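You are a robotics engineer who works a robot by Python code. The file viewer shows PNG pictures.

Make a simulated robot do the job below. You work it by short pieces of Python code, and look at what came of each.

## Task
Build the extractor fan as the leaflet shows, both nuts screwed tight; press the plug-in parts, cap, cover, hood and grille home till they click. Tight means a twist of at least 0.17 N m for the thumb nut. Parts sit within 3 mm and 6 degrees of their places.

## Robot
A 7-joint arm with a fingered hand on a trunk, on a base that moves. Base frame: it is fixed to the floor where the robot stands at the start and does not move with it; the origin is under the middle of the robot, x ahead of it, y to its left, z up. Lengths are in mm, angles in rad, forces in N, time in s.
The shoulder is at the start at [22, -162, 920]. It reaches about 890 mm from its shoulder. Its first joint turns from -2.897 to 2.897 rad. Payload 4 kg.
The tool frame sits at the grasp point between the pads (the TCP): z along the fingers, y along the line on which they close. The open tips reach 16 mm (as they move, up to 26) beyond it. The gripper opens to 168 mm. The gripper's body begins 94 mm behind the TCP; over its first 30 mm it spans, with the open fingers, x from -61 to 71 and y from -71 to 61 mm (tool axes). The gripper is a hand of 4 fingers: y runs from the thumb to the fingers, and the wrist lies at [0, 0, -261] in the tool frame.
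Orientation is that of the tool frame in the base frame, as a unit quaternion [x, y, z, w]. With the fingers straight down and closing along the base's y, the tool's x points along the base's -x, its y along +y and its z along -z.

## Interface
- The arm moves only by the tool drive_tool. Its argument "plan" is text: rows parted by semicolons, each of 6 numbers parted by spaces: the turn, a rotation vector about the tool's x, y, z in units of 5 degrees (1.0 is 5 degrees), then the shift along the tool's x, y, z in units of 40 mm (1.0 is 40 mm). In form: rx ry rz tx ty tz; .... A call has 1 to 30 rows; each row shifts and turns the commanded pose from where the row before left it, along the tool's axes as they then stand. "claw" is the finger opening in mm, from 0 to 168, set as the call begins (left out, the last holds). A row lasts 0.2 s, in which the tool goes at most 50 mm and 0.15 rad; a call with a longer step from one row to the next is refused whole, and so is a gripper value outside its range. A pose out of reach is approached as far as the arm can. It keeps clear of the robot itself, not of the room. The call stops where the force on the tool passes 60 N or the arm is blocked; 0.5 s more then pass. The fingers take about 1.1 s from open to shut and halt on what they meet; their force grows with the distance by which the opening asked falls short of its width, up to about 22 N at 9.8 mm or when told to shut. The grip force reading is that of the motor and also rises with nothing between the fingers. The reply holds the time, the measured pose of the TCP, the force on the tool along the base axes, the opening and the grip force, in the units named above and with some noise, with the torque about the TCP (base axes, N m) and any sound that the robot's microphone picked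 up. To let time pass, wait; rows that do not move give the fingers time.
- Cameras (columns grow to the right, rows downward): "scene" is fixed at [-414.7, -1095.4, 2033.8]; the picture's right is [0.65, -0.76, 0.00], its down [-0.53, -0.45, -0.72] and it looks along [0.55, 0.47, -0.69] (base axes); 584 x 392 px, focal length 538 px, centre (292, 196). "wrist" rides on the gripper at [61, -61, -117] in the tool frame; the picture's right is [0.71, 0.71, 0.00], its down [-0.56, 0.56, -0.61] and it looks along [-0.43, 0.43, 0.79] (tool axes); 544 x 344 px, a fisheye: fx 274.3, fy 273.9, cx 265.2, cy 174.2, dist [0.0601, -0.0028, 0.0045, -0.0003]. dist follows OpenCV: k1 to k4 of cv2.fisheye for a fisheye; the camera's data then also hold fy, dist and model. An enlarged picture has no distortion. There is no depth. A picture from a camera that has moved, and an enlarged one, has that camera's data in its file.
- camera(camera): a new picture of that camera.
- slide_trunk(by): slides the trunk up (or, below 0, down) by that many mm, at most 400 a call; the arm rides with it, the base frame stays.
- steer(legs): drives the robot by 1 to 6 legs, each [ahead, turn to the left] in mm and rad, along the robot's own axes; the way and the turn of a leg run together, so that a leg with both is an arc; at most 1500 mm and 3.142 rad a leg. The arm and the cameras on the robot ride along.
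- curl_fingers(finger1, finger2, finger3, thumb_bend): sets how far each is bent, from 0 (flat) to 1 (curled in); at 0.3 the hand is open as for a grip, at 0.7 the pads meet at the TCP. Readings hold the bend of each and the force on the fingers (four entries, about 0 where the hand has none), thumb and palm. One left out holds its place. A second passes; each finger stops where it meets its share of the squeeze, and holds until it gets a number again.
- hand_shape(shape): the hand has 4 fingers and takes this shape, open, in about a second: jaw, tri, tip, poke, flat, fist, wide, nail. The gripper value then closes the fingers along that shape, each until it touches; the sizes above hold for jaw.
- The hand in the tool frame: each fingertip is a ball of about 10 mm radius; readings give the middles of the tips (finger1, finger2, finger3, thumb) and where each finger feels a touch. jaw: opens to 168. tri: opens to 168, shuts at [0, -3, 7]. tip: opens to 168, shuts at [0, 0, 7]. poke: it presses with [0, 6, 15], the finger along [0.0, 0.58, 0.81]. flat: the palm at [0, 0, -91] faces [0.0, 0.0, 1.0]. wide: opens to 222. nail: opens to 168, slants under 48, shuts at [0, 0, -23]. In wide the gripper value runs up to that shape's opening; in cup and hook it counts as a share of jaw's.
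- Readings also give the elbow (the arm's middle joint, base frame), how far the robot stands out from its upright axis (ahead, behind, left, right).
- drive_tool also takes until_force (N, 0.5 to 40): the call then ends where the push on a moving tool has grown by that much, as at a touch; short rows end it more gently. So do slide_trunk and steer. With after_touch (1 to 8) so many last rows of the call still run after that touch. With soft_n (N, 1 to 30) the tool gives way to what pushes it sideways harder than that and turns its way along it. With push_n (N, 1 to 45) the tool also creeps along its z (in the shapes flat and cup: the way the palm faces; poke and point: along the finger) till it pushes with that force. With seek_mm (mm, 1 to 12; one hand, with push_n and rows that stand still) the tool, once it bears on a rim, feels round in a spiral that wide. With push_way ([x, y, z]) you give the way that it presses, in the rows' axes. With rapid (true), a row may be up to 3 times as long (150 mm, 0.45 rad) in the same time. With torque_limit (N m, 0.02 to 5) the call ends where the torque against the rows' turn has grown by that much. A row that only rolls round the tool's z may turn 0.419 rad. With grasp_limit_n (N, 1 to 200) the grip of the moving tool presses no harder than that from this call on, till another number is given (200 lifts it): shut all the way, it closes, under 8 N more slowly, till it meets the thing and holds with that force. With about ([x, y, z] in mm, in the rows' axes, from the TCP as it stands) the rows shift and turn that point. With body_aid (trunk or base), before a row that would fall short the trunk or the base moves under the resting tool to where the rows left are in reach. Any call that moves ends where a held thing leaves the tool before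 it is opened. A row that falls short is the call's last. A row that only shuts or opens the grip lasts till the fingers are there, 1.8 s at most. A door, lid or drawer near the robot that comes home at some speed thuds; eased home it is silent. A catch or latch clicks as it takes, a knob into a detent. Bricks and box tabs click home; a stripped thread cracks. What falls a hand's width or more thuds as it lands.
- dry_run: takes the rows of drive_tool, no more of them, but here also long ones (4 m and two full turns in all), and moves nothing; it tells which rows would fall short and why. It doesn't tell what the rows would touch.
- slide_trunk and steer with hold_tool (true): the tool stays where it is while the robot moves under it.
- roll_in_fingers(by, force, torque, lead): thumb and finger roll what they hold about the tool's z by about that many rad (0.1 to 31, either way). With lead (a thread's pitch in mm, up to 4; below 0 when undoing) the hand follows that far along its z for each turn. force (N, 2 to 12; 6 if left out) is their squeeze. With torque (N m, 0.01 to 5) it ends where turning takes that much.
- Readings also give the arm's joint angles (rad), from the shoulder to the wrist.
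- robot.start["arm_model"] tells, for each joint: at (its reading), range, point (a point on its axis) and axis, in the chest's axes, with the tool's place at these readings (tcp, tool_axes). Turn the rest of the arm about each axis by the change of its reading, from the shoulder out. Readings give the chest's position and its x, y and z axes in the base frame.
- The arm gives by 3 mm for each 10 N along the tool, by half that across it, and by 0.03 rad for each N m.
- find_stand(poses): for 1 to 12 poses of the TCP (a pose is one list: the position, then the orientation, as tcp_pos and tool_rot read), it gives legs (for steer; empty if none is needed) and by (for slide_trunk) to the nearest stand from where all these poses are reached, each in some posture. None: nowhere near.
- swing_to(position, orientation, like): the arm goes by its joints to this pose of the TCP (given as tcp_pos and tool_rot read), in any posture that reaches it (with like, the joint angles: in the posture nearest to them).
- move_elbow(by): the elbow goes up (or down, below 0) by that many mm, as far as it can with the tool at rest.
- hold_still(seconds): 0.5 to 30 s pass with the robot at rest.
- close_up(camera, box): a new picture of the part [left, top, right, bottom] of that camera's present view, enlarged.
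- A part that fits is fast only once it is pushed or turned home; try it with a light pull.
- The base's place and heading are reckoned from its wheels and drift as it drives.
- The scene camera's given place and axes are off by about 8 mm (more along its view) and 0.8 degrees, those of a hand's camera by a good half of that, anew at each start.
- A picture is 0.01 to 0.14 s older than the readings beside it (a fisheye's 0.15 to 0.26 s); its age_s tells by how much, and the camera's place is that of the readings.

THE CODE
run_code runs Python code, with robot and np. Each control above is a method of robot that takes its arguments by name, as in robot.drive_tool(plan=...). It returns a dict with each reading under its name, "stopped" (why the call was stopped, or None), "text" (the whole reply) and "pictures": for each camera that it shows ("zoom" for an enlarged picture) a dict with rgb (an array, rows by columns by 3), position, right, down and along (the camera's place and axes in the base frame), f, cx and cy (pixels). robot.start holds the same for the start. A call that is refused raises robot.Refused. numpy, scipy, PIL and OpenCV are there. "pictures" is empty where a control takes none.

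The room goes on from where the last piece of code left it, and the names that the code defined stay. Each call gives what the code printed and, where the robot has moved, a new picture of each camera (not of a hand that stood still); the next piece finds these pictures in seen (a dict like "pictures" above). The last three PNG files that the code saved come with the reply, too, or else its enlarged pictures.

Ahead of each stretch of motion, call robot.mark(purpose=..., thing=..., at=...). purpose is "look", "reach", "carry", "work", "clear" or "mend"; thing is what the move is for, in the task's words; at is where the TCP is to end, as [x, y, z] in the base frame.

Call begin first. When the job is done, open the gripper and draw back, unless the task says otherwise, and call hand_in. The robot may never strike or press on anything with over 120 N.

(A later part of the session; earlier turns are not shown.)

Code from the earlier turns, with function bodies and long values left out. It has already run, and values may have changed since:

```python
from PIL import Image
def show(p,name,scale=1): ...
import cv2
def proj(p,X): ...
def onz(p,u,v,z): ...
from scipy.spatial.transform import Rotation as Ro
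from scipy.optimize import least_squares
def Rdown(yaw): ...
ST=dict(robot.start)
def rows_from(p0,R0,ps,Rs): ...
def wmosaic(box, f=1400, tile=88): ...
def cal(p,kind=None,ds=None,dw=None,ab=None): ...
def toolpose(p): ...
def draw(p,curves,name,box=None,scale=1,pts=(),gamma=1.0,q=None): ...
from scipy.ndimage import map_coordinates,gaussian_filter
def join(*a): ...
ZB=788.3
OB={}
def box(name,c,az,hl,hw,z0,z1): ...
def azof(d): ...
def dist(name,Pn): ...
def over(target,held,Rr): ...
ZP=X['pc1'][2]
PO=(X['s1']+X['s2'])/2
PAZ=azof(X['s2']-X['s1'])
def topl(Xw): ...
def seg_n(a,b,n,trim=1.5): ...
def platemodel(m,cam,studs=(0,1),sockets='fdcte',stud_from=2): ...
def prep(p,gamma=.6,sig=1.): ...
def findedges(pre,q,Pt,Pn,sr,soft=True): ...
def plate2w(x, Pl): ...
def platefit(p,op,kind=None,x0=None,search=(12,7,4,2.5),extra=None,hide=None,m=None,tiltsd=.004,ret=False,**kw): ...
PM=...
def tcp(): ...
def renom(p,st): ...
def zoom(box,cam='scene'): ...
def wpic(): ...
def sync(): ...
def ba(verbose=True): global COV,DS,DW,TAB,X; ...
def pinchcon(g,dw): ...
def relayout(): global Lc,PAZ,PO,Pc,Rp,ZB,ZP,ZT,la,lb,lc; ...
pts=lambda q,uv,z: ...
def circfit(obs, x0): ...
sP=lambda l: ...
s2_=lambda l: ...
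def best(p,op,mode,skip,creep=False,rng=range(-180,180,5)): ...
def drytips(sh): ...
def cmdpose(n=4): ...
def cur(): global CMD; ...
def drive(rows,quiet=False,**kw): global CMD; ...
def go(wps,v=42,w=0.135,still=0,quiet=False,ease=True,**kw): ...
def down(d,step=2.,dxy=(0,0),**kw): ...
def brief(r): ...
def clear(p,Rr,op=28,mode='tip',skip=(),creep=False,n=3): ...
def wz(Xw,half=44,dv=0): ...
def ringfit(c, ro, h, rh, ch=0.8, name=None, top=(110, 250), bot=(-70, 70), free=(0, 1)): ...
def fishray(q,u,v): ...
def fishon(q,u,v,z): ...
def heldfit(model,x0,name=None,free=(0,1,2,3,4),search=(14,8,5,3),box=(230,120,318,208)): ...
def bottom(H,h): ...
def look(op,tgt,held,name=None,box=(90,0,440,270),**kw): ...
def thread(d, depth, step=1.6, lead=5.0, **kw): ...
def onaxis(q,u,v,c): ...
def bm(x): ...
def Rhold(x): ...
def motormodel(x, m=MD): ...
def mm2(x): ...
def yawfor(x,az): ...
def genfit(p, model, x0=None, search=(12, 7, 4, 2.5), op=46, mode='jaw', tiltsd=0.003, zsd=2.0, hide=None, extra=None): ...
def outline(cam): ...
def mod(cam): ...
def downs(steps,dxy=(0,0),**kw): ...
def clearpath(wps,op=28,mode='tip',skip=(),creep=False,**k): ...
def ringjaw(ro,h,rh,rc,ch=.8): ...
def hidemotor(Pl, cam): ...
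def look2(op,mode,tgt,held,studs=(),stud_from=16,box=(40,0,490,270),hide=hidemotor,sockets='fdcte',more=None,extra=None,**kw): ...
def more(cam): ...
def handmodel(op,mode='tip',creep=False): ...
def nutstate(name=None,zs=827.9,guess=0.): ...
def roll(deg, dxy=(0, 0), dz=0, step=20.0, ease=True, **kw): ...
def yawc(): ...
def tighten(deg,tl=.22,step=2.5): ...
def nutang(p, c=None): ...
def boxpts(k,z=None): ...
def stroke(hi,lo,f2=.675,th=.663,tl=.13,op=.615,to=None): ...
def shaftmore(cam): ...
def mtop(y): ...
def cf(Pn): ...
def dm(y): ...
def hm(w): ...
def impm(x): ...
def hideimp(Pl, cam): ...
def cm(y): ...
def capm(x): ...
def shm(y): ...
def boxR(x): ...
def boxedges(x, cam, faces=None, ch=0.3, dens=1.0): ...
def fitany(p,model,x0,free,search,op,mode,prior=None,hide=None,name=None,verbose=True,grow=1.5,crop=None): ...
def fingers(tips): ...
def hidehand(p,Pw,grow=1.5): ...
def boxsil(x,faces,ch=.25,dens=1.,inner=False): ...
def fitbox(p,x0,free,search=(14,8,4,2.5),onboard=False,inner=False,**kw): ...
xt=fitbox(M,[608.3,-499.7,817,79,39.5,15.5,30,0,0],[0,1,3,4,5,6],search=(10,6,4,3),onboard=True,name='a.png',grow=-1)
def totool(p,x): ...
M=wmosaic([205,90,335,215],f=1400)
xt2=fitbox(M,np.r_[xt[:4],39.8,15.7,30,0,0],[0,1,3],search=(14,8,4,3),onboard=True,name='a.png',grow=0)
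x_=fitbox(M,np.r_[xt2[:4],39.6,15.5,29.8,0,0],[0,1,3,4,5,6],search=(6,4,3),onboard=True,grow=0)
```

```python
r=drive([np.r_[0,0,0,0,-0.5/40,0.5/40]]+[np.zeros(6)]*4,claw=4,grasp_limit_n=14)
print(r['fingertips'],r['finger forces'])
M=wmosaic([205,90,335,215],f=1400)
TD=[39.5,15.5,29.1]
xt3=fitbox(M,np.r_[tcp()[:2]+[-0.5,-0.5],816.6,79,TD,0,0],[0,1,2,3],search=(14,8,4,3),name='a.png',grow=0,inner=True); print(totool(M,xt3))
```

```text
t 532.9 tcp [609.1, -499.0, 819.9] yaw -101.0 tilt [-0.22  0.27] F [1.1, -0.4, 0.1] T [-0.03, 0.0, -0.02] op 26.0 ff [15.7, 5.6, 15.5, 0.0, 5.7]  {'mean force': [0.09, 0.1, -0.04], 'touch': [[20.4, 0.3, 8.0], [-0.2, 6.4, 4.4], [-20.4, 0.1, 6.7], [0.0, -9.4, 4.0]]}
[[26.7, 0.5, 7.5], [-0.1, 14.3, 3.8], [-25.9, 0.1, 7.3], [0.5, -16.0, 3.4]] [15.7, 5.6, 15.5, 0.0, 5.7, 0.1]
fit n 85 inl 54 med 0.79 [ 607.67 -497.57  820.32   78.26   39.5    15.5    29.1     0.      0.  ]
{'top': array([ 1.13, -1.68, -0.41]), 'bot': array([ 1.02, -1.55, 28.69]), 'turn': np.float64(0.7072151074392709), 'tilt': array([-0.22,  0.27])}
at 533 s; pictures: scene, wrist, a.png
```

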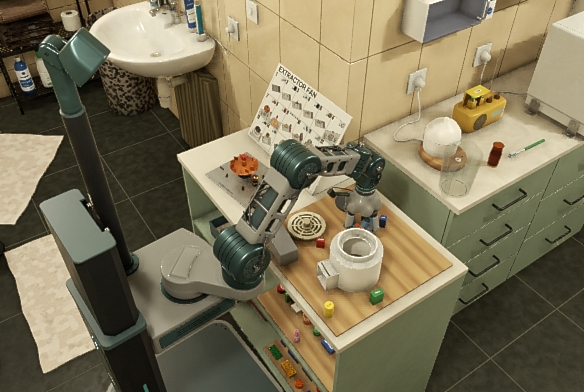

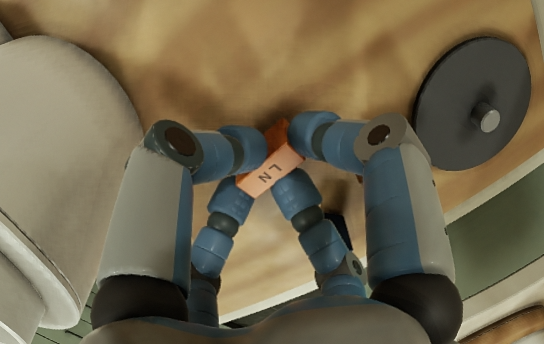

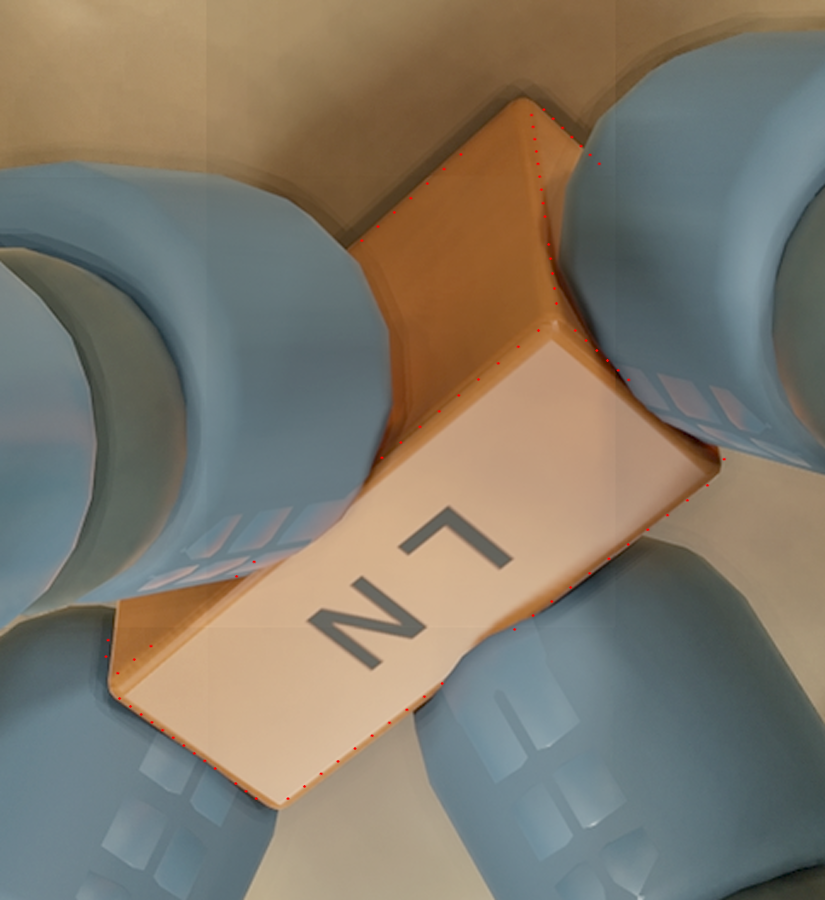

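```python
xt3=fitbox(M,np.r_[607.2,-499.6,816.2,79,TD,0,0],[0,1,3],search=(10,6,3),name='c.png',grow=0,onboard=True); HT=totool(M,xt3); print(HT)
OB.pop('term',None)
def sock(k,z=0): return plate2w(np.r_[np.zeros(6),PO],np.array([[-140,PM[k+'v'],z]]))[0]+[-0.2,-0.6,0]
p0,R0=cur(); Rt=Rdown(82.7-180+HT['turn'])
tg=over(sock('e',11.5+16),HT['bot'],Rt)
wps=[(p0+[0,0,30],R0,16),([608,-480,885],R0,30),([610,-260,880],Rt),(tg+[0,-4,14],Rt,24),(tg,Rt,12)]
c=clearpath(wps,op=40,mode='jaw'); print(tg)
robot.mark(purpose='carry',thing='terminal block (plug-in part)',at=list((tg-[0,0,27.5]).round(1)))
if c>5:
    r=go(wps,still=2); print(r['finger forces'],r['fingertips'])
    M=wmosaic([205,90,335,215],f=1400); M2=wmosaic([130,0,480,230],f=900); show(M2,'a.png')
```

```text
fit n 29 inl 20 med 0.58 [ 607.86 -500.45  816.2    80.58   39.5    15.5    29.1     0.      0.  ]
{'top': array([-1.67, -0.92,  3.71]), 'bot': array([-1.78, -0.79, 32.81]), 'turn': np.float64(-1.6160284785227972), 'tilt': array([-0.22,  0.27])}
[(13.5, 'shutter', array([ 608., -486.,  868.])), (22.0, 'damp', array([ 607., -498.,  821.])), (26.6, 'hood', array([ 607., -498.,  821.]))]
[ 615.85 -180.89  845.97]
t 536.8 tcp [617.6, -182.5, 847.3] yaw -99.1 tilt [0. 0.] F [-0.2, -0.3, 0.0] T [-0.01, 0.04, 0.02] op 25.7 ff [17.7, 3.9, 17.4, 0.1, 4.2]  {'mean force': [-0.11, 0.31, -0.27], 'touch': [[20.2, 0.1, 7.6], [0.0, 7.3, 3.9], [-20.5, -0.2, 6.7], [0.3, -8.4, 4.4]]}
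[17.7, 3.9, 17.4, 0.1, 4.2, 0.0] [[26.1, 0.0, 7.1], [0.4, 15.3, 3.9], [-25.9, 0.1, 7.3], [0.5, -16.0, 3.4]]
at 537 s; pictures: scene, wrist, c.png, a.png
```

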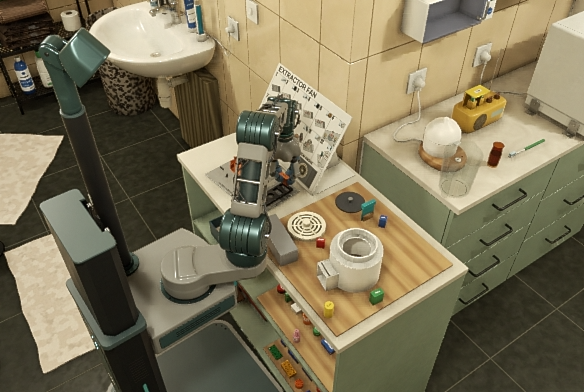

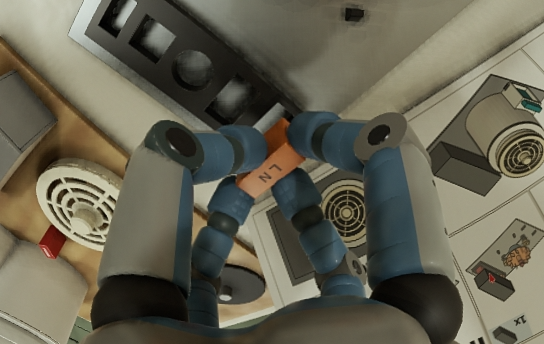

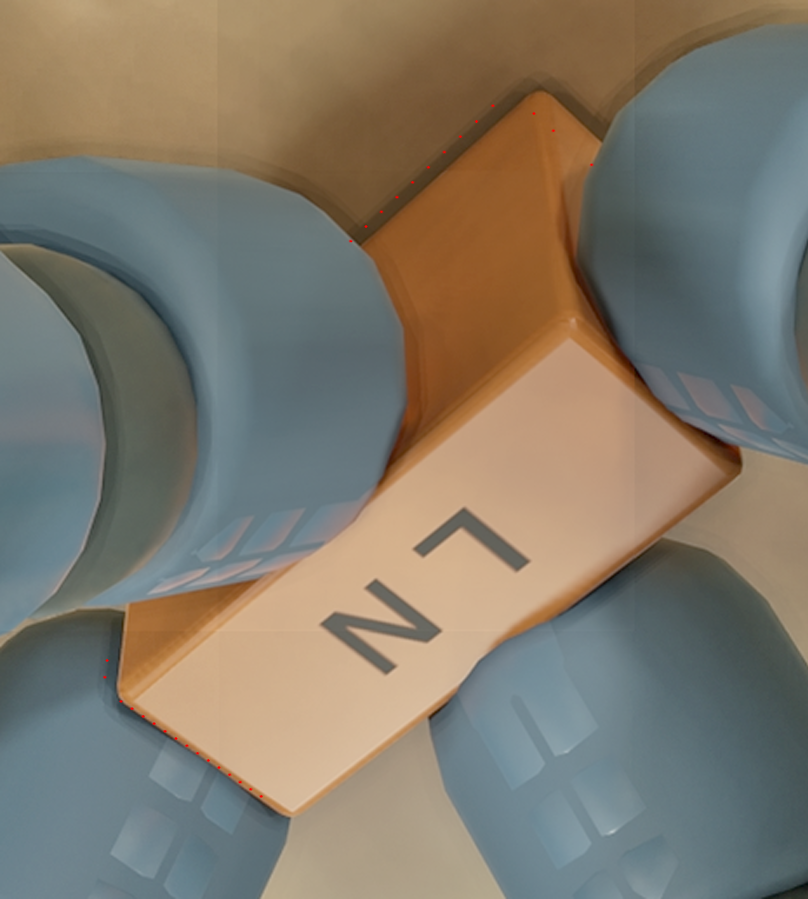

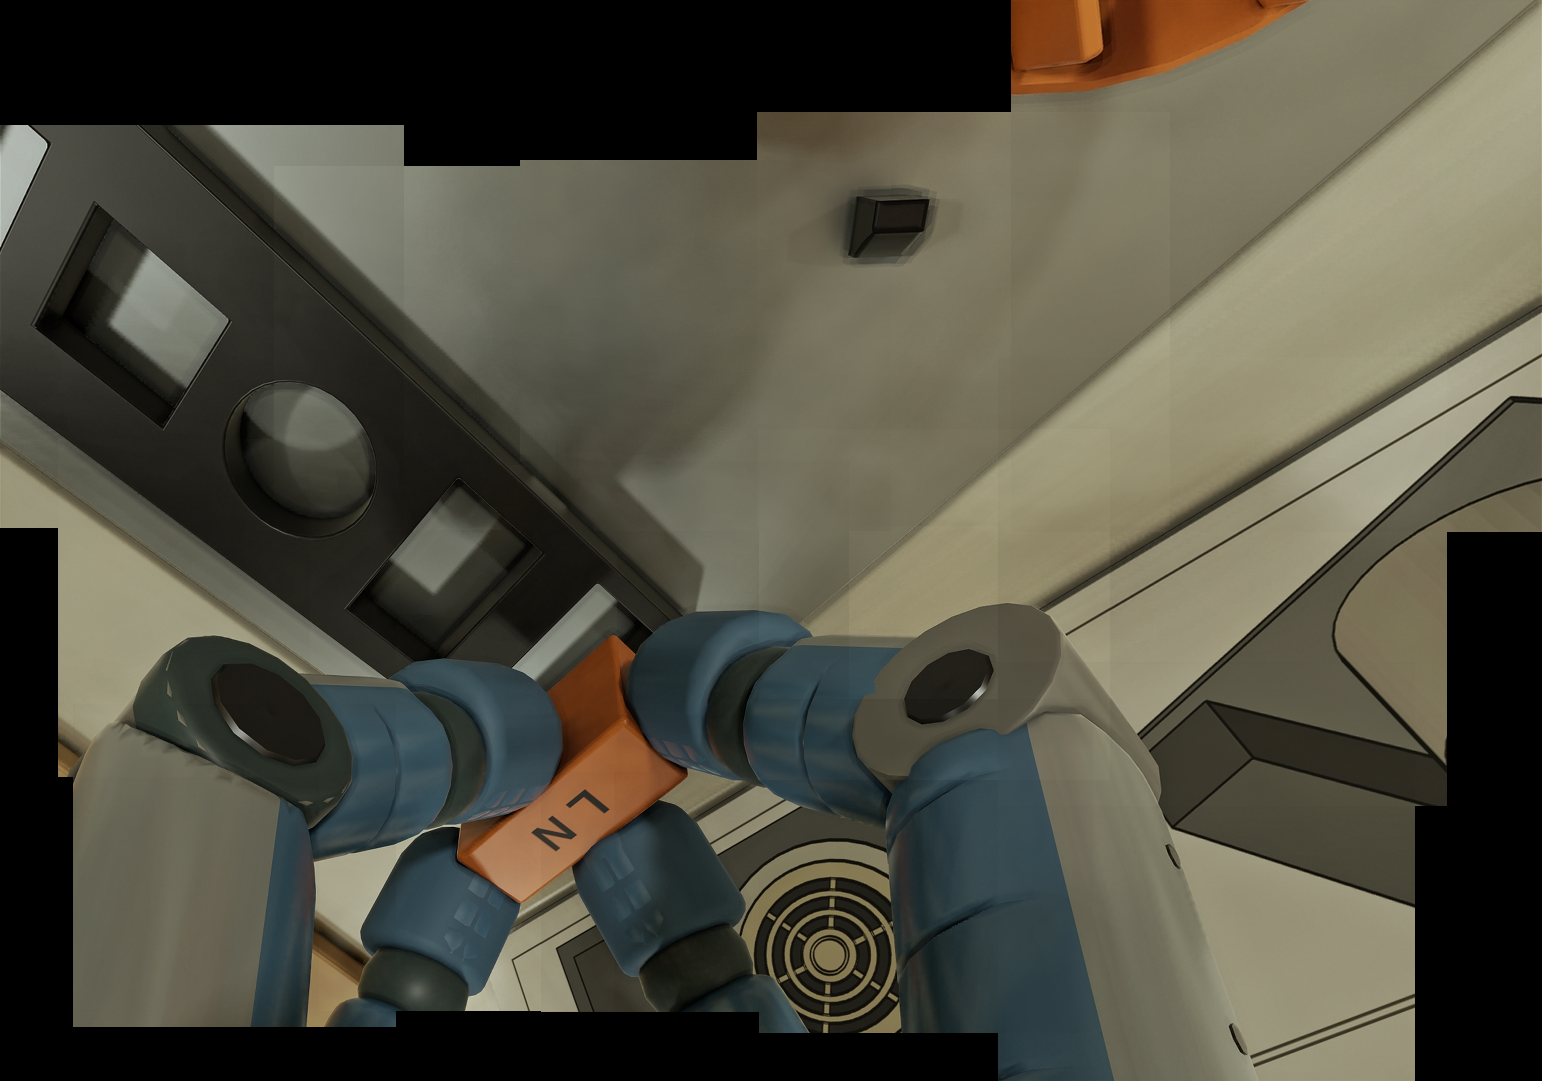

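```python
def crop(p,b,s,name,gamma=.7,grid=False):
    im=(255*(p['rgb']/255.)**gamma).astype(np.uint8)[b[1]:b[3],b[0]:b[2]]; im=cv2.resize(im,None,fx=s,fy=s,interpolation=cv2.INTER_CUBIC); Image.fromarray(im).save(name)
    return lambda *uv: np.array(uv,float).reshape(-1,2)/s+b[:2]
print(M['rgb'].shape)
un=crop(M,(120,60,600,620),2,'a.png')
```

```text
(664, 694, 3)
at 537 s; pictures: a.png
```

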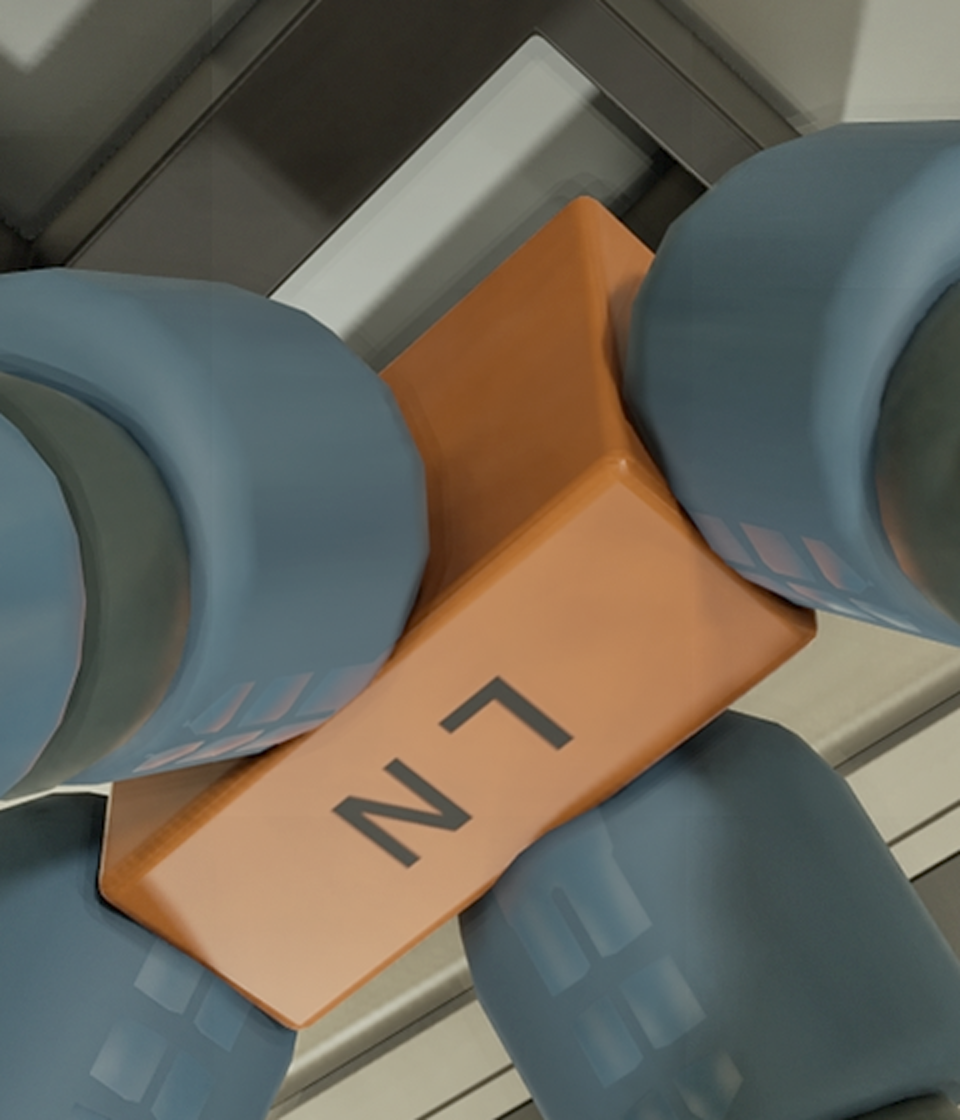

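```python
def corner(x,s,r=.28):  # s: (sx,sy,sz) with sz 0 top, 1 bottom; x holds the true size, r allows for the rounded edges
    return np.array(x[:3])+boxR(x).apply([s[0]*(x[4]/2-r),s[1]*(x[5]/2-r),-r if s[2]==0 else -x[6]+r])
def fitpicks(p,x0,picks,free=(0,1,2,3,7,8),ztop=None,zsd=.7,tsd=1.5,name=None,r=.28):
    q=cal(p); x=np.array(x0,float); free=list(free); im,_=prep(p,sig=.8)
    def snap(u,nr):
        s=np.arange(-2,2.01,.1); pos=u+nr*s[:,None]-.5
        g=np.linalg.norm([map_coordinates(im[...,c],[pos[:,1]+.5*nr[1],pos[:,0]+.5*nr[0]],order=1)-map_coordinates(im[...,c],[pos[:,1]-.5*nr[1],pos[:,0]-.5*nr[0]],order=1) for c in range(3)],axis=0); return u+nr*s[g.argmax()]
    def line(xx,a,b):
        A,B=proj(q,np.array([corner(xx,a,r),corner(xx,b,r)])); t=(B-A)/np.linalg.norm(B-A); return A,np.array([t[1],-t[0]])
    pk=[(a,b,np.array([snap(u,line(x,a,b)[1]) for u in U])) for a,b,U in picks]
    def f(y):
        xx=x.copy(); xx[free]=y; e=[]
        for a,b,U in pk: A,nr=line(xx,a,b); e+=list((U-A)@nr/.5)
        return np.r_[e,xx[7:9]/tsd,[] if ztop is None else (xx[2]-ztop)/zsd]
    so=least_squares(f,x[free],loss='soft_l1'); x[free]=so.x; print('picks res',(so.fun[:-3]*.5).round(1),'\n',x)
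    if name:
        cs=[np.array([corner(x,s,r) for s in l]) for l in ([(1,1,0),(1,-1,0),(-1,-1,0),(-1,1,0)],[(1,1,1),(1,-1,1),(-1,-1,1),(-1,1,1)])]; uv=proj(q,np.vstack(cs))
        b=(uv[:,0].min()-60,uv[:,1].min()-100,uv[:,0].max()+60,uv[:,1].max()+50); draw(p,cs,name,b,min(3,900/max(b[2]-b[0],b[3]-b[1])),gamma=.6)
    return x
picks=[((-1,1,1),(1,1,1),un(385,370,480,283,570,203)),((1,-1,1),(1,1,1),un(600,203,650,252)),((-1,1,0),(-1,1,1),un(110,790,103,860)),
       ((-1,1,0),(-1,-1,0),un(120,910,280,1018)),((-1,-1,0),(1,-1,0),un(315,1019,450,915,640,777,795,656)),((1,-1,0),(1,-1,1),un(816,620))]
tp=tcp()
xh=fitpicks(M,[*(tp+[-1,-1,-2.4]),80.9,40,16,30,0,0],picks,ztop=tp[2]-2.4,name='c.png'); HT=totool(M,xh); print(HT)
def stripfit(M2,sockets='fdcte',hide=None,name='a.png',x0=None):
    q=cal(M2); pre=prep(M2); piv=toolpose(M2)[0]; x=np.r_[np.zeros(6) if x0 is None else x0[:6],piv]; Pl,Pn=platemodel(PM,None,studs=(),sockets=sockets); Pw=plate2w(x,Pl)
    vis=~hidehand(M2,Pw,2.5)
    for k in list(OB):
        if k in ('imp','held') or k.startswith('in_'):
            s=np.linspace(0.02,1,60)[:,None,None]; ray=Pw[None]+(q['position']-Pw)[None]*s*.7; vis&=~(dist(k,ray.reshape(-1,3)).reshape(60,-1)<1.5).any(0)
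    for sr in (12,7,4,2.5):
        E,nr,ok=findedges(pre,q,plate2w(x,Pl),plate2w(x,Pn),sr); ok&=vis
        f=lambda y:np.r_[((proj(q,plate2w(np.r_[y,piv],Pl[ok]))-E[ok])*nr[ok]).sum(1),y[3:5]/.003,y[2]/2]
        x[:6]=least_squares(f,x[:6],loss='cauchy',f_scale=max(sr/4,.7),x_scale=[1,1,1,.005,.005,.005]).x
    e=f(x[:6])[:-3]; print('strip: n',ok.sum(),'inl',(abs(e)<1).sum(),'med %.2f'%np.median(abs(e)),'shift',x[:3],'turn',np.degrees(x[3:6]))
    if name:
        im=draw(M2,[plate2w(x,Pl[ok])],None,gamma=.6); s=1300/im.shape[1]; Image.fromarray(cv2.resize(im,None,fx=s,fy=s,interpolation=cv2.INTER_AREA)).save(name)
    return x
def togo(xh,xs,k):
    T_=plate2w(xs,np.array([[-140,PM[k+'v'],PM['h']]]))[0]; b=np.array(xh[:3])+boxR(xh).apply([0,0,-xh[6]]); da=(PAZ+np.degrees(xs[5])-xh[3]+45)%90-45
    print('to go',T_-b,'turn %.2f'%da,'| reading-cmd',tcp()-cur()[0]); return T_-b,da
box('held',xh[:2],xh[3],20,8,xh[2]-30,xh[2])
xs=stripfit(M2); d,da=togo(xh,xs,'e')
```

```text
picks res [ 0.1 -0.3  0.2  0.  -0.1 -1.7 -0.4 -1.  -1.1  1.8  2.3 -0.7  0.3 -0.2] 
 [ 617.03 -182.24  846.16   81.01   40.     16.     30.      0.47    0.21]
{'top': array([ 0.17, -0.6 ,  1.14]), 'bot': array([ 0.39, -0.75, 31.14]), 'turn': np.float64(-0.09047720527189852), 'tilt': array([ 0.43, -0.28])}
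strip: n 232 inl 167 med 0.50 shift [ 0.39 -0.71  0.92] turn [ 0.09 -0.86  0.64]
to go [ -0.79  -0.59 -18.23] turn 2.03 | reading-cmd [ 1.75 -1.61  1.33]
at 537 s; pictures: c.png, a.png
```

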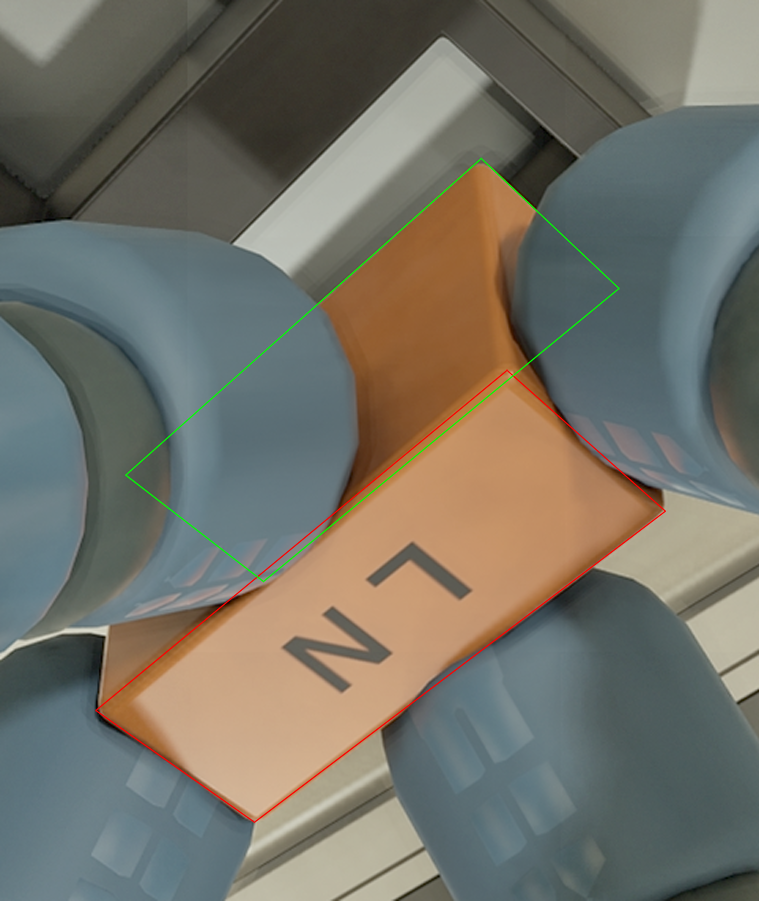

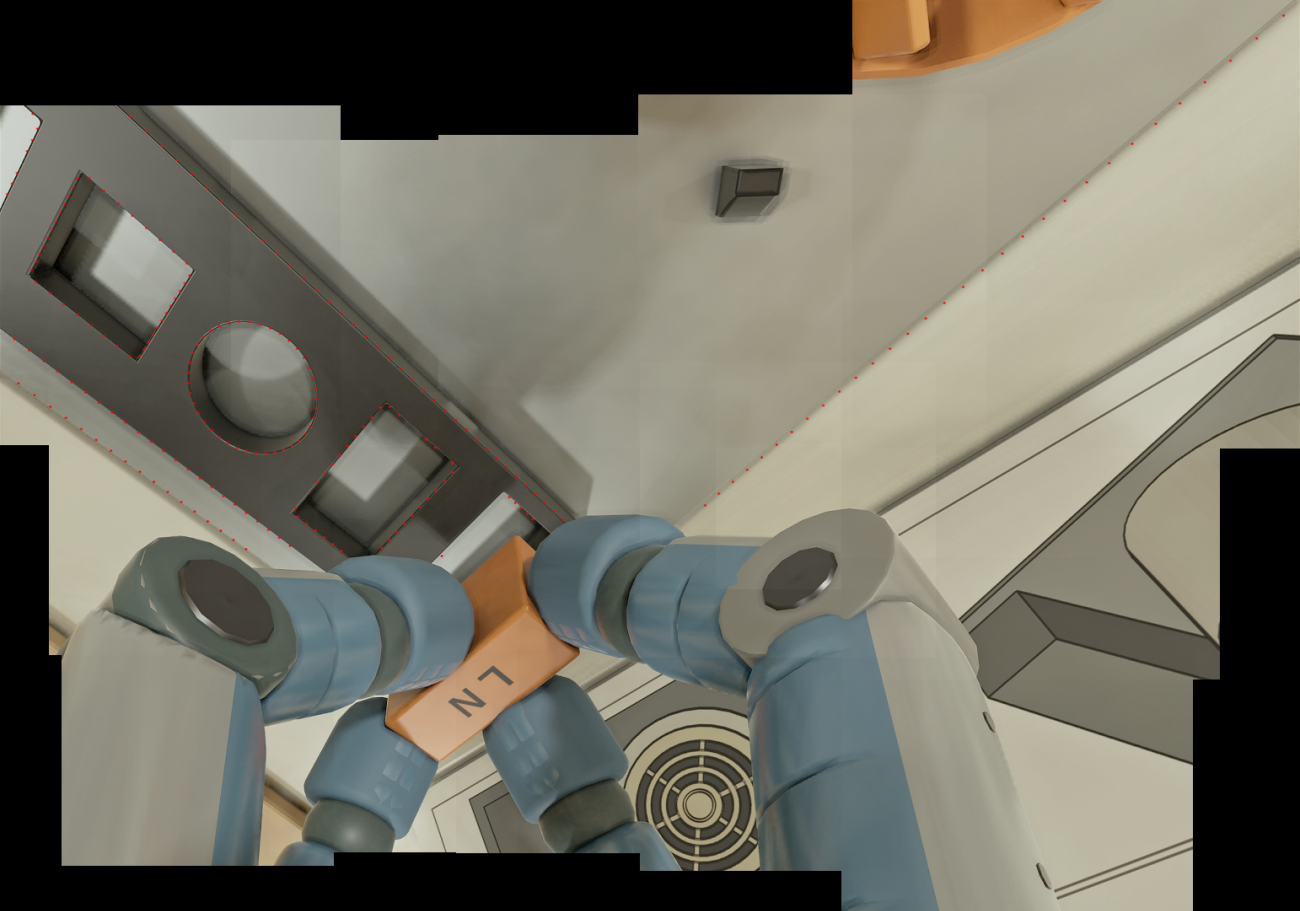

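```python
q=cal(M)
for z in (797.2,798.1):
    A,B,C=[onz(q,*u,z) for u in un(537,33,275,295,710,186)]
    uu=(A-B)/np.linalg.norm(A-B); vv=np.array([-uu[1],uu[0],0]); cen=A-uu*20.4-vv*8.4
    print(z,azof(uu[:2]),azof((A-C)[:2])-90,cen-(np.array(xh[:3])+boxR(xh).apply([0,0,-30])))
def glide(d,dyaw,steps,lead=3,about=None,**kw):
    # lower by the steps; the sideways shift and the turn are spread over the first rows
    p0,R0=cur(); z=np.cumsum(steps); s=np.minimum(1,(np.arange(len(z))+1)/lead)
    return drive(rows_from(p0,R0,[p0+[d[0]*a,d[1]*a,-zz] for a,zz in zip(s,z)],[Ro.from_euler('z',dyaw*a,degrees=True)*R0 for a in s]),**kw)
```

```text
797.2 82.90637225253391 83.61706645277914 [ -1.11  -0.7  -18.96]
798.1 82.90637225253411 83.6170664527792 [ -1.37  -0.42 -18.06]
at 537 s; pictures: none, as the robot has not moved
```

```python
Hh=HT
r=glide([0,-1.3],1.9,[2.5,4,4,3,1.5,0,0],until_force=4)
def heldworld(Hh,dims,p):
    tp,Rr=toolpose(p); top=tp+Rr.apply(Hh['top']); bot=tp+Rr.apply(Hh['bot']); a=np.radians(Hh['turn']); ax=Rr.apply([np.cos(a),np.sin(a),0]); up=(top-bot)/np.linalg.norm(top-bot)
    return np.r_[top,azof(ax[:2]),dims,np.degrees(-up[1]),np.degrees(up[0])]
M=wmosaic([205,90,335,215],f=1400); un=crop(M,(120,60,600,620),2,'c.png')
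xh=heldworld(Hh,[40,16,30],M); box('held',xh[:2],xh[3],20,8,xh[2]-30,xh[2])
M2=wmosaic([130,0,400,150],f=900); xs=stripfit(M2); d,da=togo(xh,xs,'e')
```

```text
t 538.7 tcp [616.6, -184.3, 829.8] yaw -97.1 tilt [-0.16  0.01] F [0.4, 0.4, -0.5] T [0.03, 0.02, -0.03] op 25.1 ff [18.5, 3.8, 18.3, 0.0, 3.2]  {'mean force': [0.08, 0.41, -0.18], 'touch': [[19.9, -0.1, 7.5], [0.2, 6.9, 4.0], [-20.3, 0.2, 6.8], [0.2, -9.1, 5.0]]}
strip: n 179 inl 125 med 0.43 shift [ 0.69 -1.64 -1.09] turn [ 0.05 -0.2   0.53]
to go [-0.04  0.26 -2.71] turn -0.10 | reading-cmd [ 0.75 -2.11 -1.17]
at 539 s; pictures: scene, wrist, c.png, a.png
```

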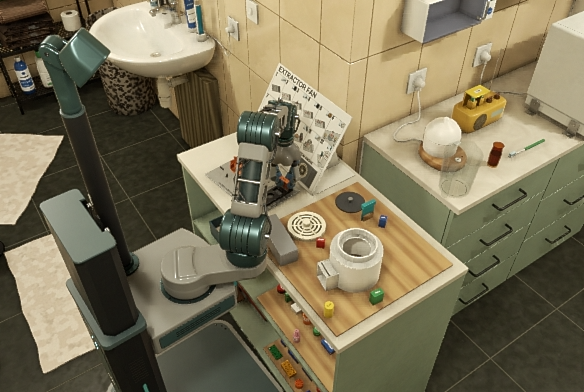

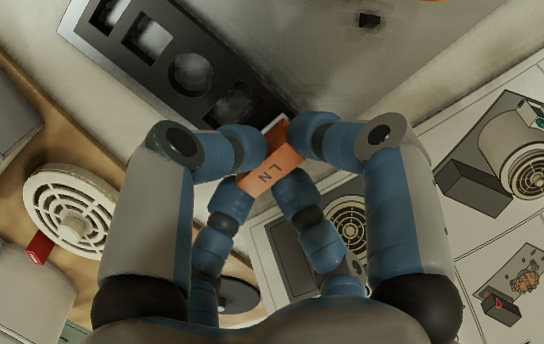

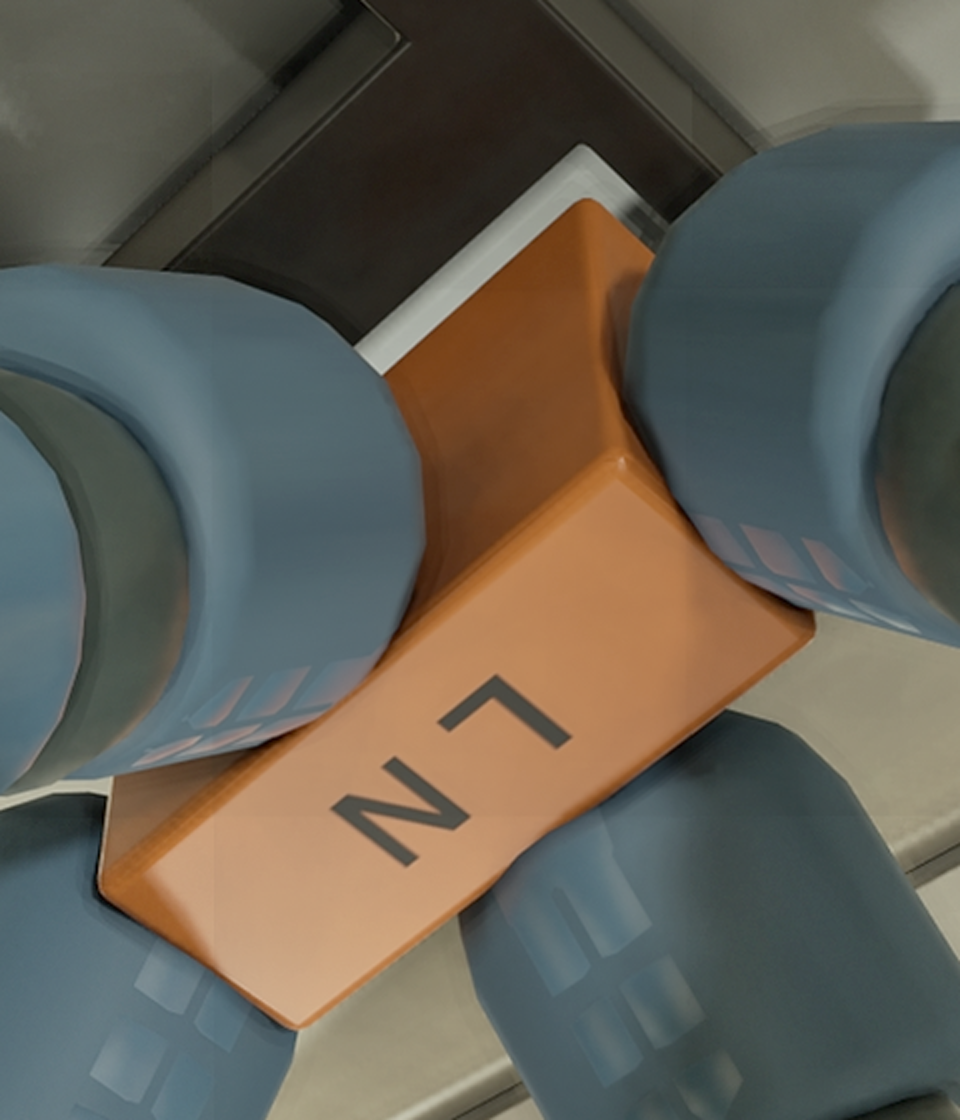

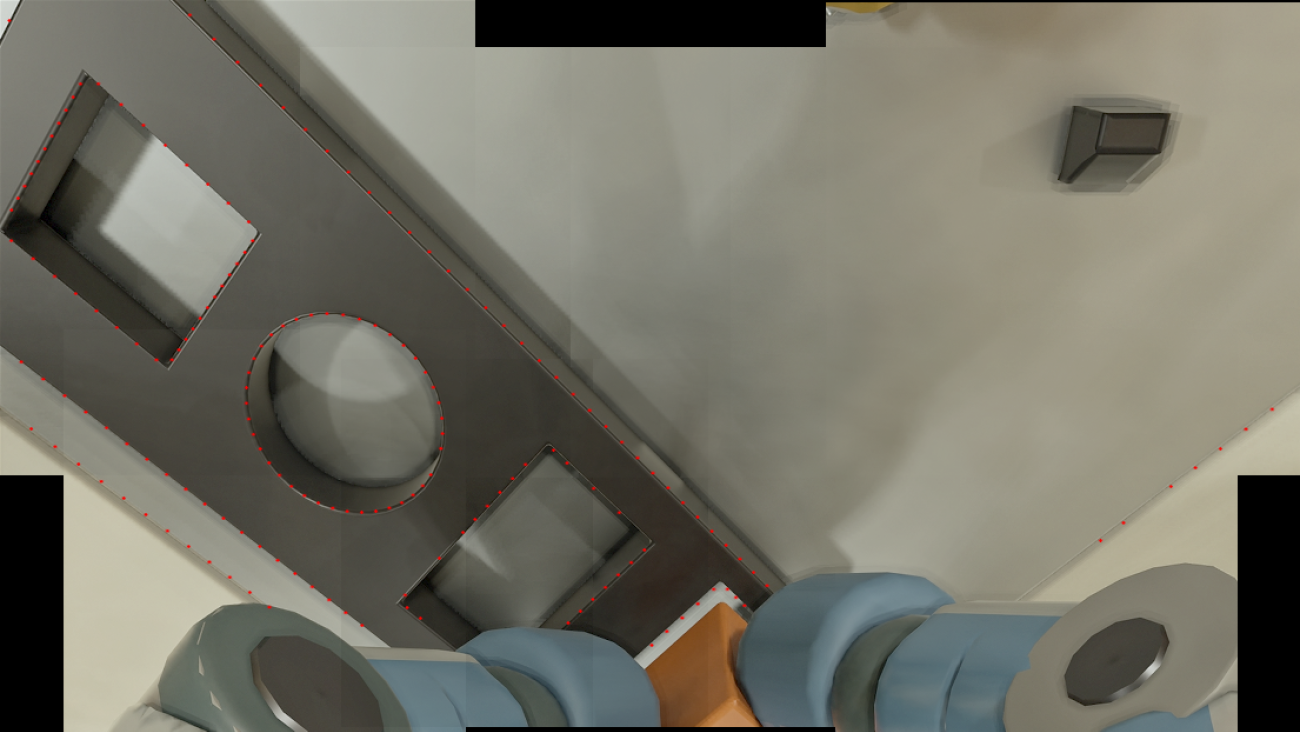

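```python
z0=tcp()[2]
r=downs([1.5,2,2,2,2,1.5],until_force=4)
if not r['stopped'] and z0-tcp()[2]>8.5:
    robot.mark(purpose='work',thing='terminal block (plug-in part)',at=list((tcp()-[0,0,4]).round(1)))
    r=downs([1.3]*8,until_force=14)
    print(r['finger forces'],r['fingertips'])
M=wmosaic([205,90,335,215],f=1400); un=crop(M,(120,60,600,620),1.5,'c.png')
```

```text
t 540.4 tcp [616.7, -183.1, 819.2] yaw -97.2 tilt [-0.16  0.01] F [0.0, 0.4, 0.5] T [0.0, -0.06, -0.03] op 25.2 ff [18.7, 3.9, 18.2, 0.1, 3.3]  {'touch': [[20.3, 0.4, 7.1], [0.3, 6.4, 3.8], [-20.0, 0.6, 6.7], [0.1, -9.0, 4.7]]}
t 542.8 tcp [617.2, -183.0, 816.1] yaw -97.2 tilt [-0.17 -0.15] F [-2.6, -1.1, 1.4] T [0.01, 0.01, -0.01] op 25.8 ff [18.5, 4.1, 19.4, 0.0, 3.9] STOP: stopped in row 8: the force on the tool changed by as much as was asked; the commanded pose now lies on the ro {'touch': [[19.7, -0.2, 5.8], [-0.2, 6.6, 3.8], [-20.3, -0.7, 7.1], [0.2, -8.6, 4.7]], 'heard': 'snap'}
[18.5, 4.1, 19.4, 0.0, 3.9, 0.0] [[26.1, 0.0, 7.1], [-0.1, 14.8, 3.7], [-25.9, 0.1, 7.3], [0.1, -15.9, 5.1]]
at 543 s; pictures: scene, wrist, c.png
```

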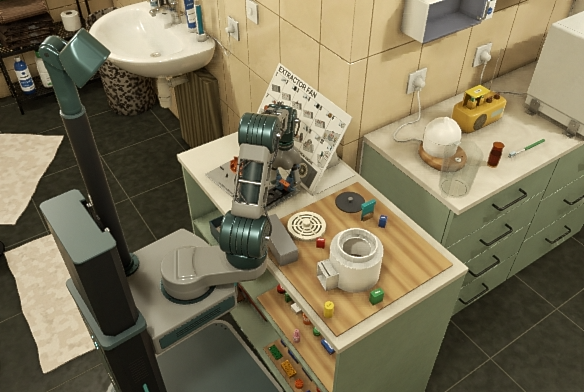

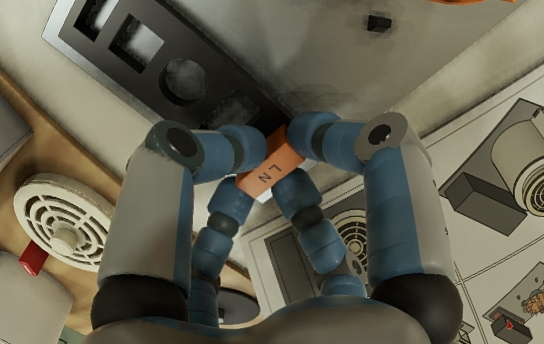

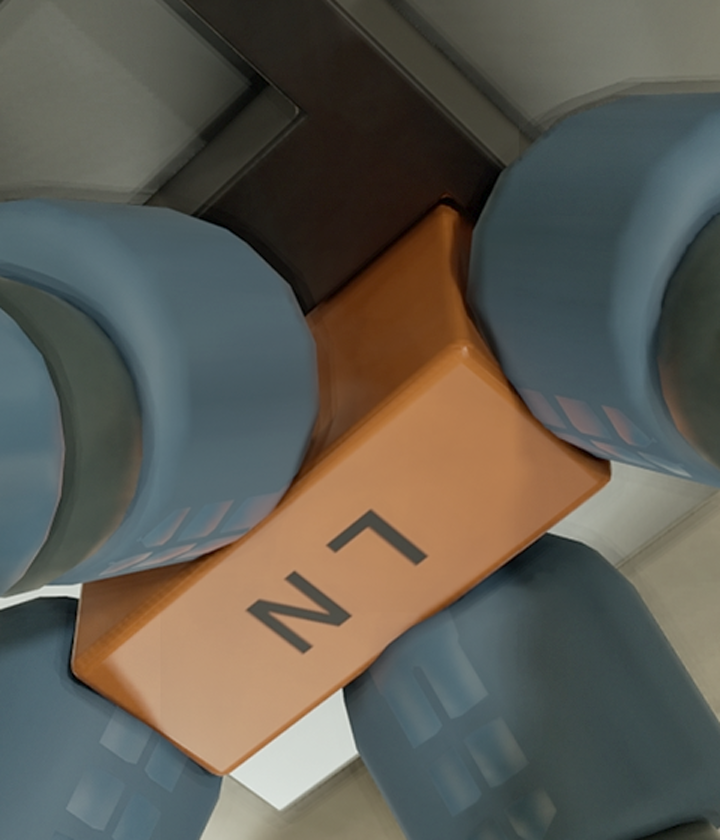

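```python
def pull(up=2.2):
    r=downs([-up/2,-up/2,0,0]); return r['mean force'][2],r.get('heard')
print(pull())
OB.pop('held',None); box('in_e',sock('e'),82.8,20,8,ZP,ZP+30)
print(OB['fuse'])
print([(a,clear([489,-439.6,819],Rdown(a),37,'jaw',('fuse',),False,2)) for a in (-150,-60,30)])
```

```text
t 544.1 tcp [617.1, -183.0, 816.3] yaw -97.1 tilt [-0.09 -0.08] F [-1.2, -1.1, -1.6] T [-0.04, -0.01, -0.03] op 25.9 ff [18.6, 4.1, 18.7, 0.0, 4.2]  {'mean force': [-0.59, -0.67, -2.29], 'touch': [[19.8, 0.0, 7.2], [0.6, 7.5, 4.6], [-19.3, -0.2, 6.6], [0.6, -8.6, 5.3]]}
(-2.29, None)
('b', array([ 488.78, -438.16]), np.float64(-60.13761650724194), np.float64(12.851694093237715), np.float64(6.710861675078665), np.float64(787.0885793964486), np.float64(819.1107410276315))
[(-150, [(4.4, 'grille'), (6.4, 'hood')]), (-60, [(4.4, 'grille'), (6.4, 'hood')]), (30, [(3.0, 'hoodtop'), (4.4, 'grille')])]
at 544 s; pictures: scene, wrist
```

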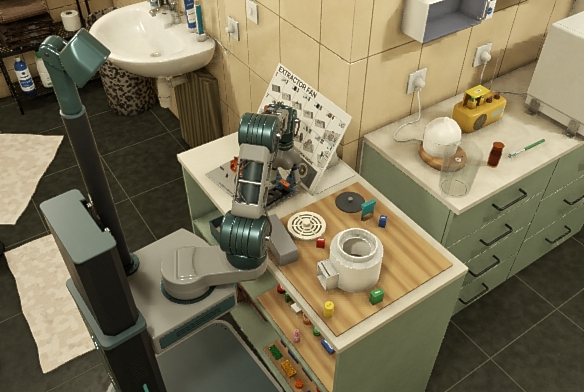

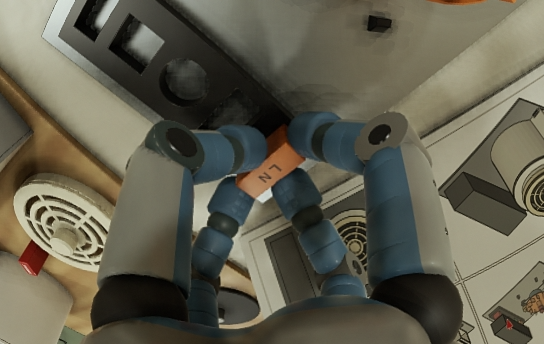

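```python
p0,R0=cur(); Rt=Rdown(-60)
wps=[(p0+[0,0,26],R0,14),([590,-215,880],R0,30),([495,-410,885],Rt),([488.9,-438.8,868],Rt,22),([488.9,-438.8,853],Rt,14)]
c=clearpath(wps,op=47,mode='jaw',skip=('in_e','strip'))
robot.mark(purpose='clear',thing='terminal block (plug-in part)',at=list((p0+[0,0,26]).round(1)))
r=drive([np.zeros(6)],claw=47,quiet=True); print(r['finger forces'])
robot.mark(purpose='reach',thing='fuse (plug-in part)',at=[488.9,-438.8,820])
if c>3:
    r=go(wps,still=2)
    M=wmosaic([190,60,360,200],f=1400)
    xt=fitbox(M,[488.9,-438.8,818.3,120,25.5,13.5,31.1,0,0],[0,1,3],search=(20,12,6),onboard=True,verbose=False,grow=-1)
    xt=fitbox(M,xt,[0,1,3,4,5,6],search=(6,4,3),onboard=True,name='a.png',grow=-1); print(totool(M,xt),tcp()-cur()[0])
```

```text
[(5.2, 'hood', array([ 489., -439.,  853.])), (22.3, 'fuse', array([ 489., -439.,  853.])), (23.6, 'hoodtop', array([ 489., -439.,  858.]))]
[0.0, 0.1, 0.0, 0.0, 0.0, 0.0]
t 548.5 tcp [489.3, -439.5, 853.4] yaw -60.0 tilt [0.11 0.2 ] F [0.3, -0.5, 0.1] T [0.01, -0.01, -0.02] op 46.6 ff [0.1, 0.0, 0.1, 0.1, 0.0]  {'mean force': [-0.33, 0.12, -0.27]}
fit n 106 inl 101 med 0.17 [ 488.72 -438.44  818.19  119.54   25.68   13.38   32.5     0.      0.  ]
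{'top': array([ 1.14, -0.09, 33.82]), 'bot': array([ 1.08, -0.2 , 66.31]), 'turn': np.float64(0.46165254914004805), 'tilt': array([-0.11, -0.2 ])} [ 0.4 -0.7  0.4]
at 549 s; pictures: scene, wrist, a.png
```

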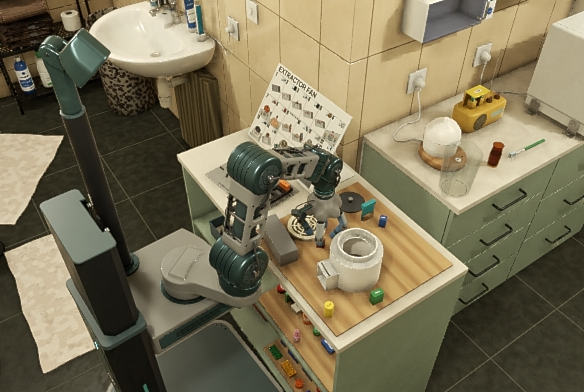

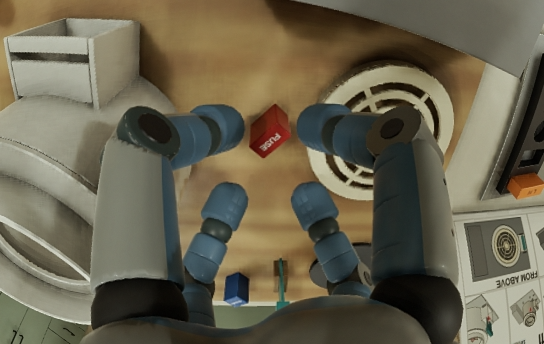

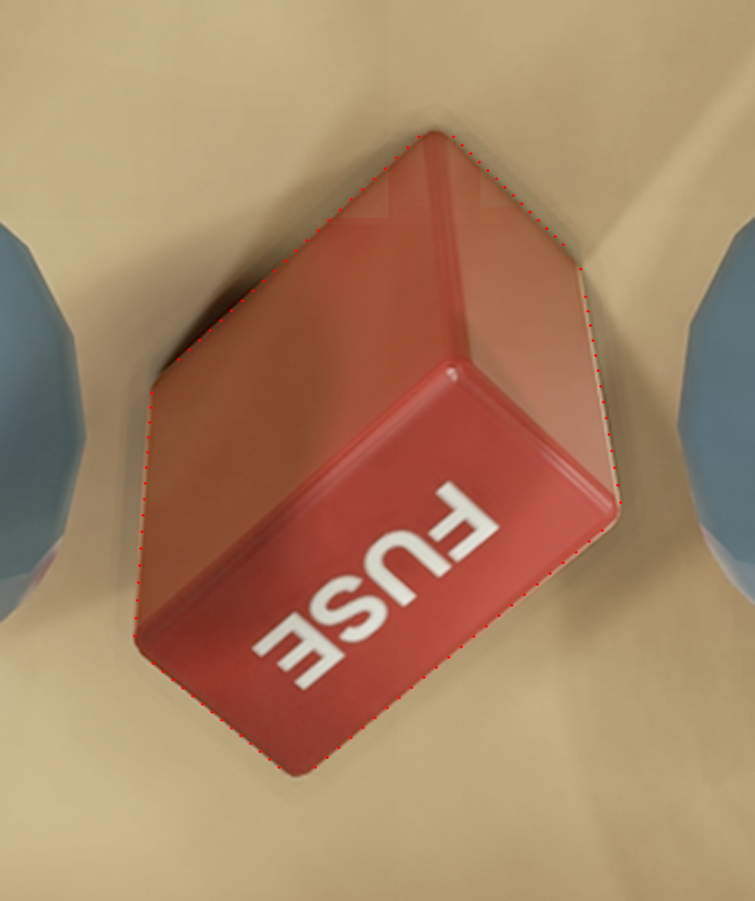

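```python
r=glide([-0.4,0.7],-0.45,[3,5,5,5,5,4.5,3,1.5,0.8],claw=36,until_force=4)
if not r['stopped']:
    Mpre=wmosaic([215,100,325,205],f=1400)
    xt2=fitbox(Mpre,np.r_[xt[:4],25.6,13.5,32.4,0,0],[0,1,3],search=(16,10,5,3),onboard=True,grow=0,verbose=False); xt2=fitbox(Mpre,xt2,[0,1,3,4,5,6],search=(4,3),onboard=True,grow=0,name='c.png'); Hp=totool(Mpre,xt2); print(Hp)
    if np.abs(Hp['top'][:2]).max()<2.5 and -2<Hp['top'][2]<2.6:
        r=drive([np.zeros(6)]*4,claw=4,grasp_limit_n=14); print(r['fingertips'])
        M=wmosaic([205,90,335,215],f=1400); un=crop(M,(120,60,600,620),2,'a.png')
```

```text
t 550.7 tcp [489.7, -438.1, 821.0] yaw -60.0 tilt [0.11 0.2 ] F [-0.3, -0.4, -0.4] T [0.02, 0.0, 0.06] op 36.2 ff [0.0, 0.1, 0.0, 0.0, 0.0]  {}
fit n 94 inl 89 med 0.15 [ 489.02 -438.73  819.49  119.38   25.72   13.33   32.47    0.      0.  ]
{'top': array([-0.2 , -0.91,  1.44]), 'bot': array([-0.27, -1.02, 33.91]), 'turn': np.float64(0.6230479366077706), 'tilt': array([-0.11, -0.2 ])}
t 552.2 tcp [489.7, -438.1, 821.0] yaw -60.0 tilt [0.11 0.2 ] F [-0.4, -0.6, 0.0] T [0.03, 0.01, 0.0] op 21.5 ff [13.2, 7.0, 13.3, 0.0, 7.6]  {'mean force': [-0.04, -0.12, 0.47], 'touch': [[12.8, 0.2, 5.9], [0.3, 6.0, 2.9], [-12.8, 0.6, 7.6], [-0.3, -7.8, 4.4]]}
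[[19.7, -0.2, 5.9], [0.0, 12.8, 2.6], [-18.5, -0.1, 7.3], [0.3, -15.2, 4.3]]
at 552 s; pictures: scene, wrist, c.png, a.png
```

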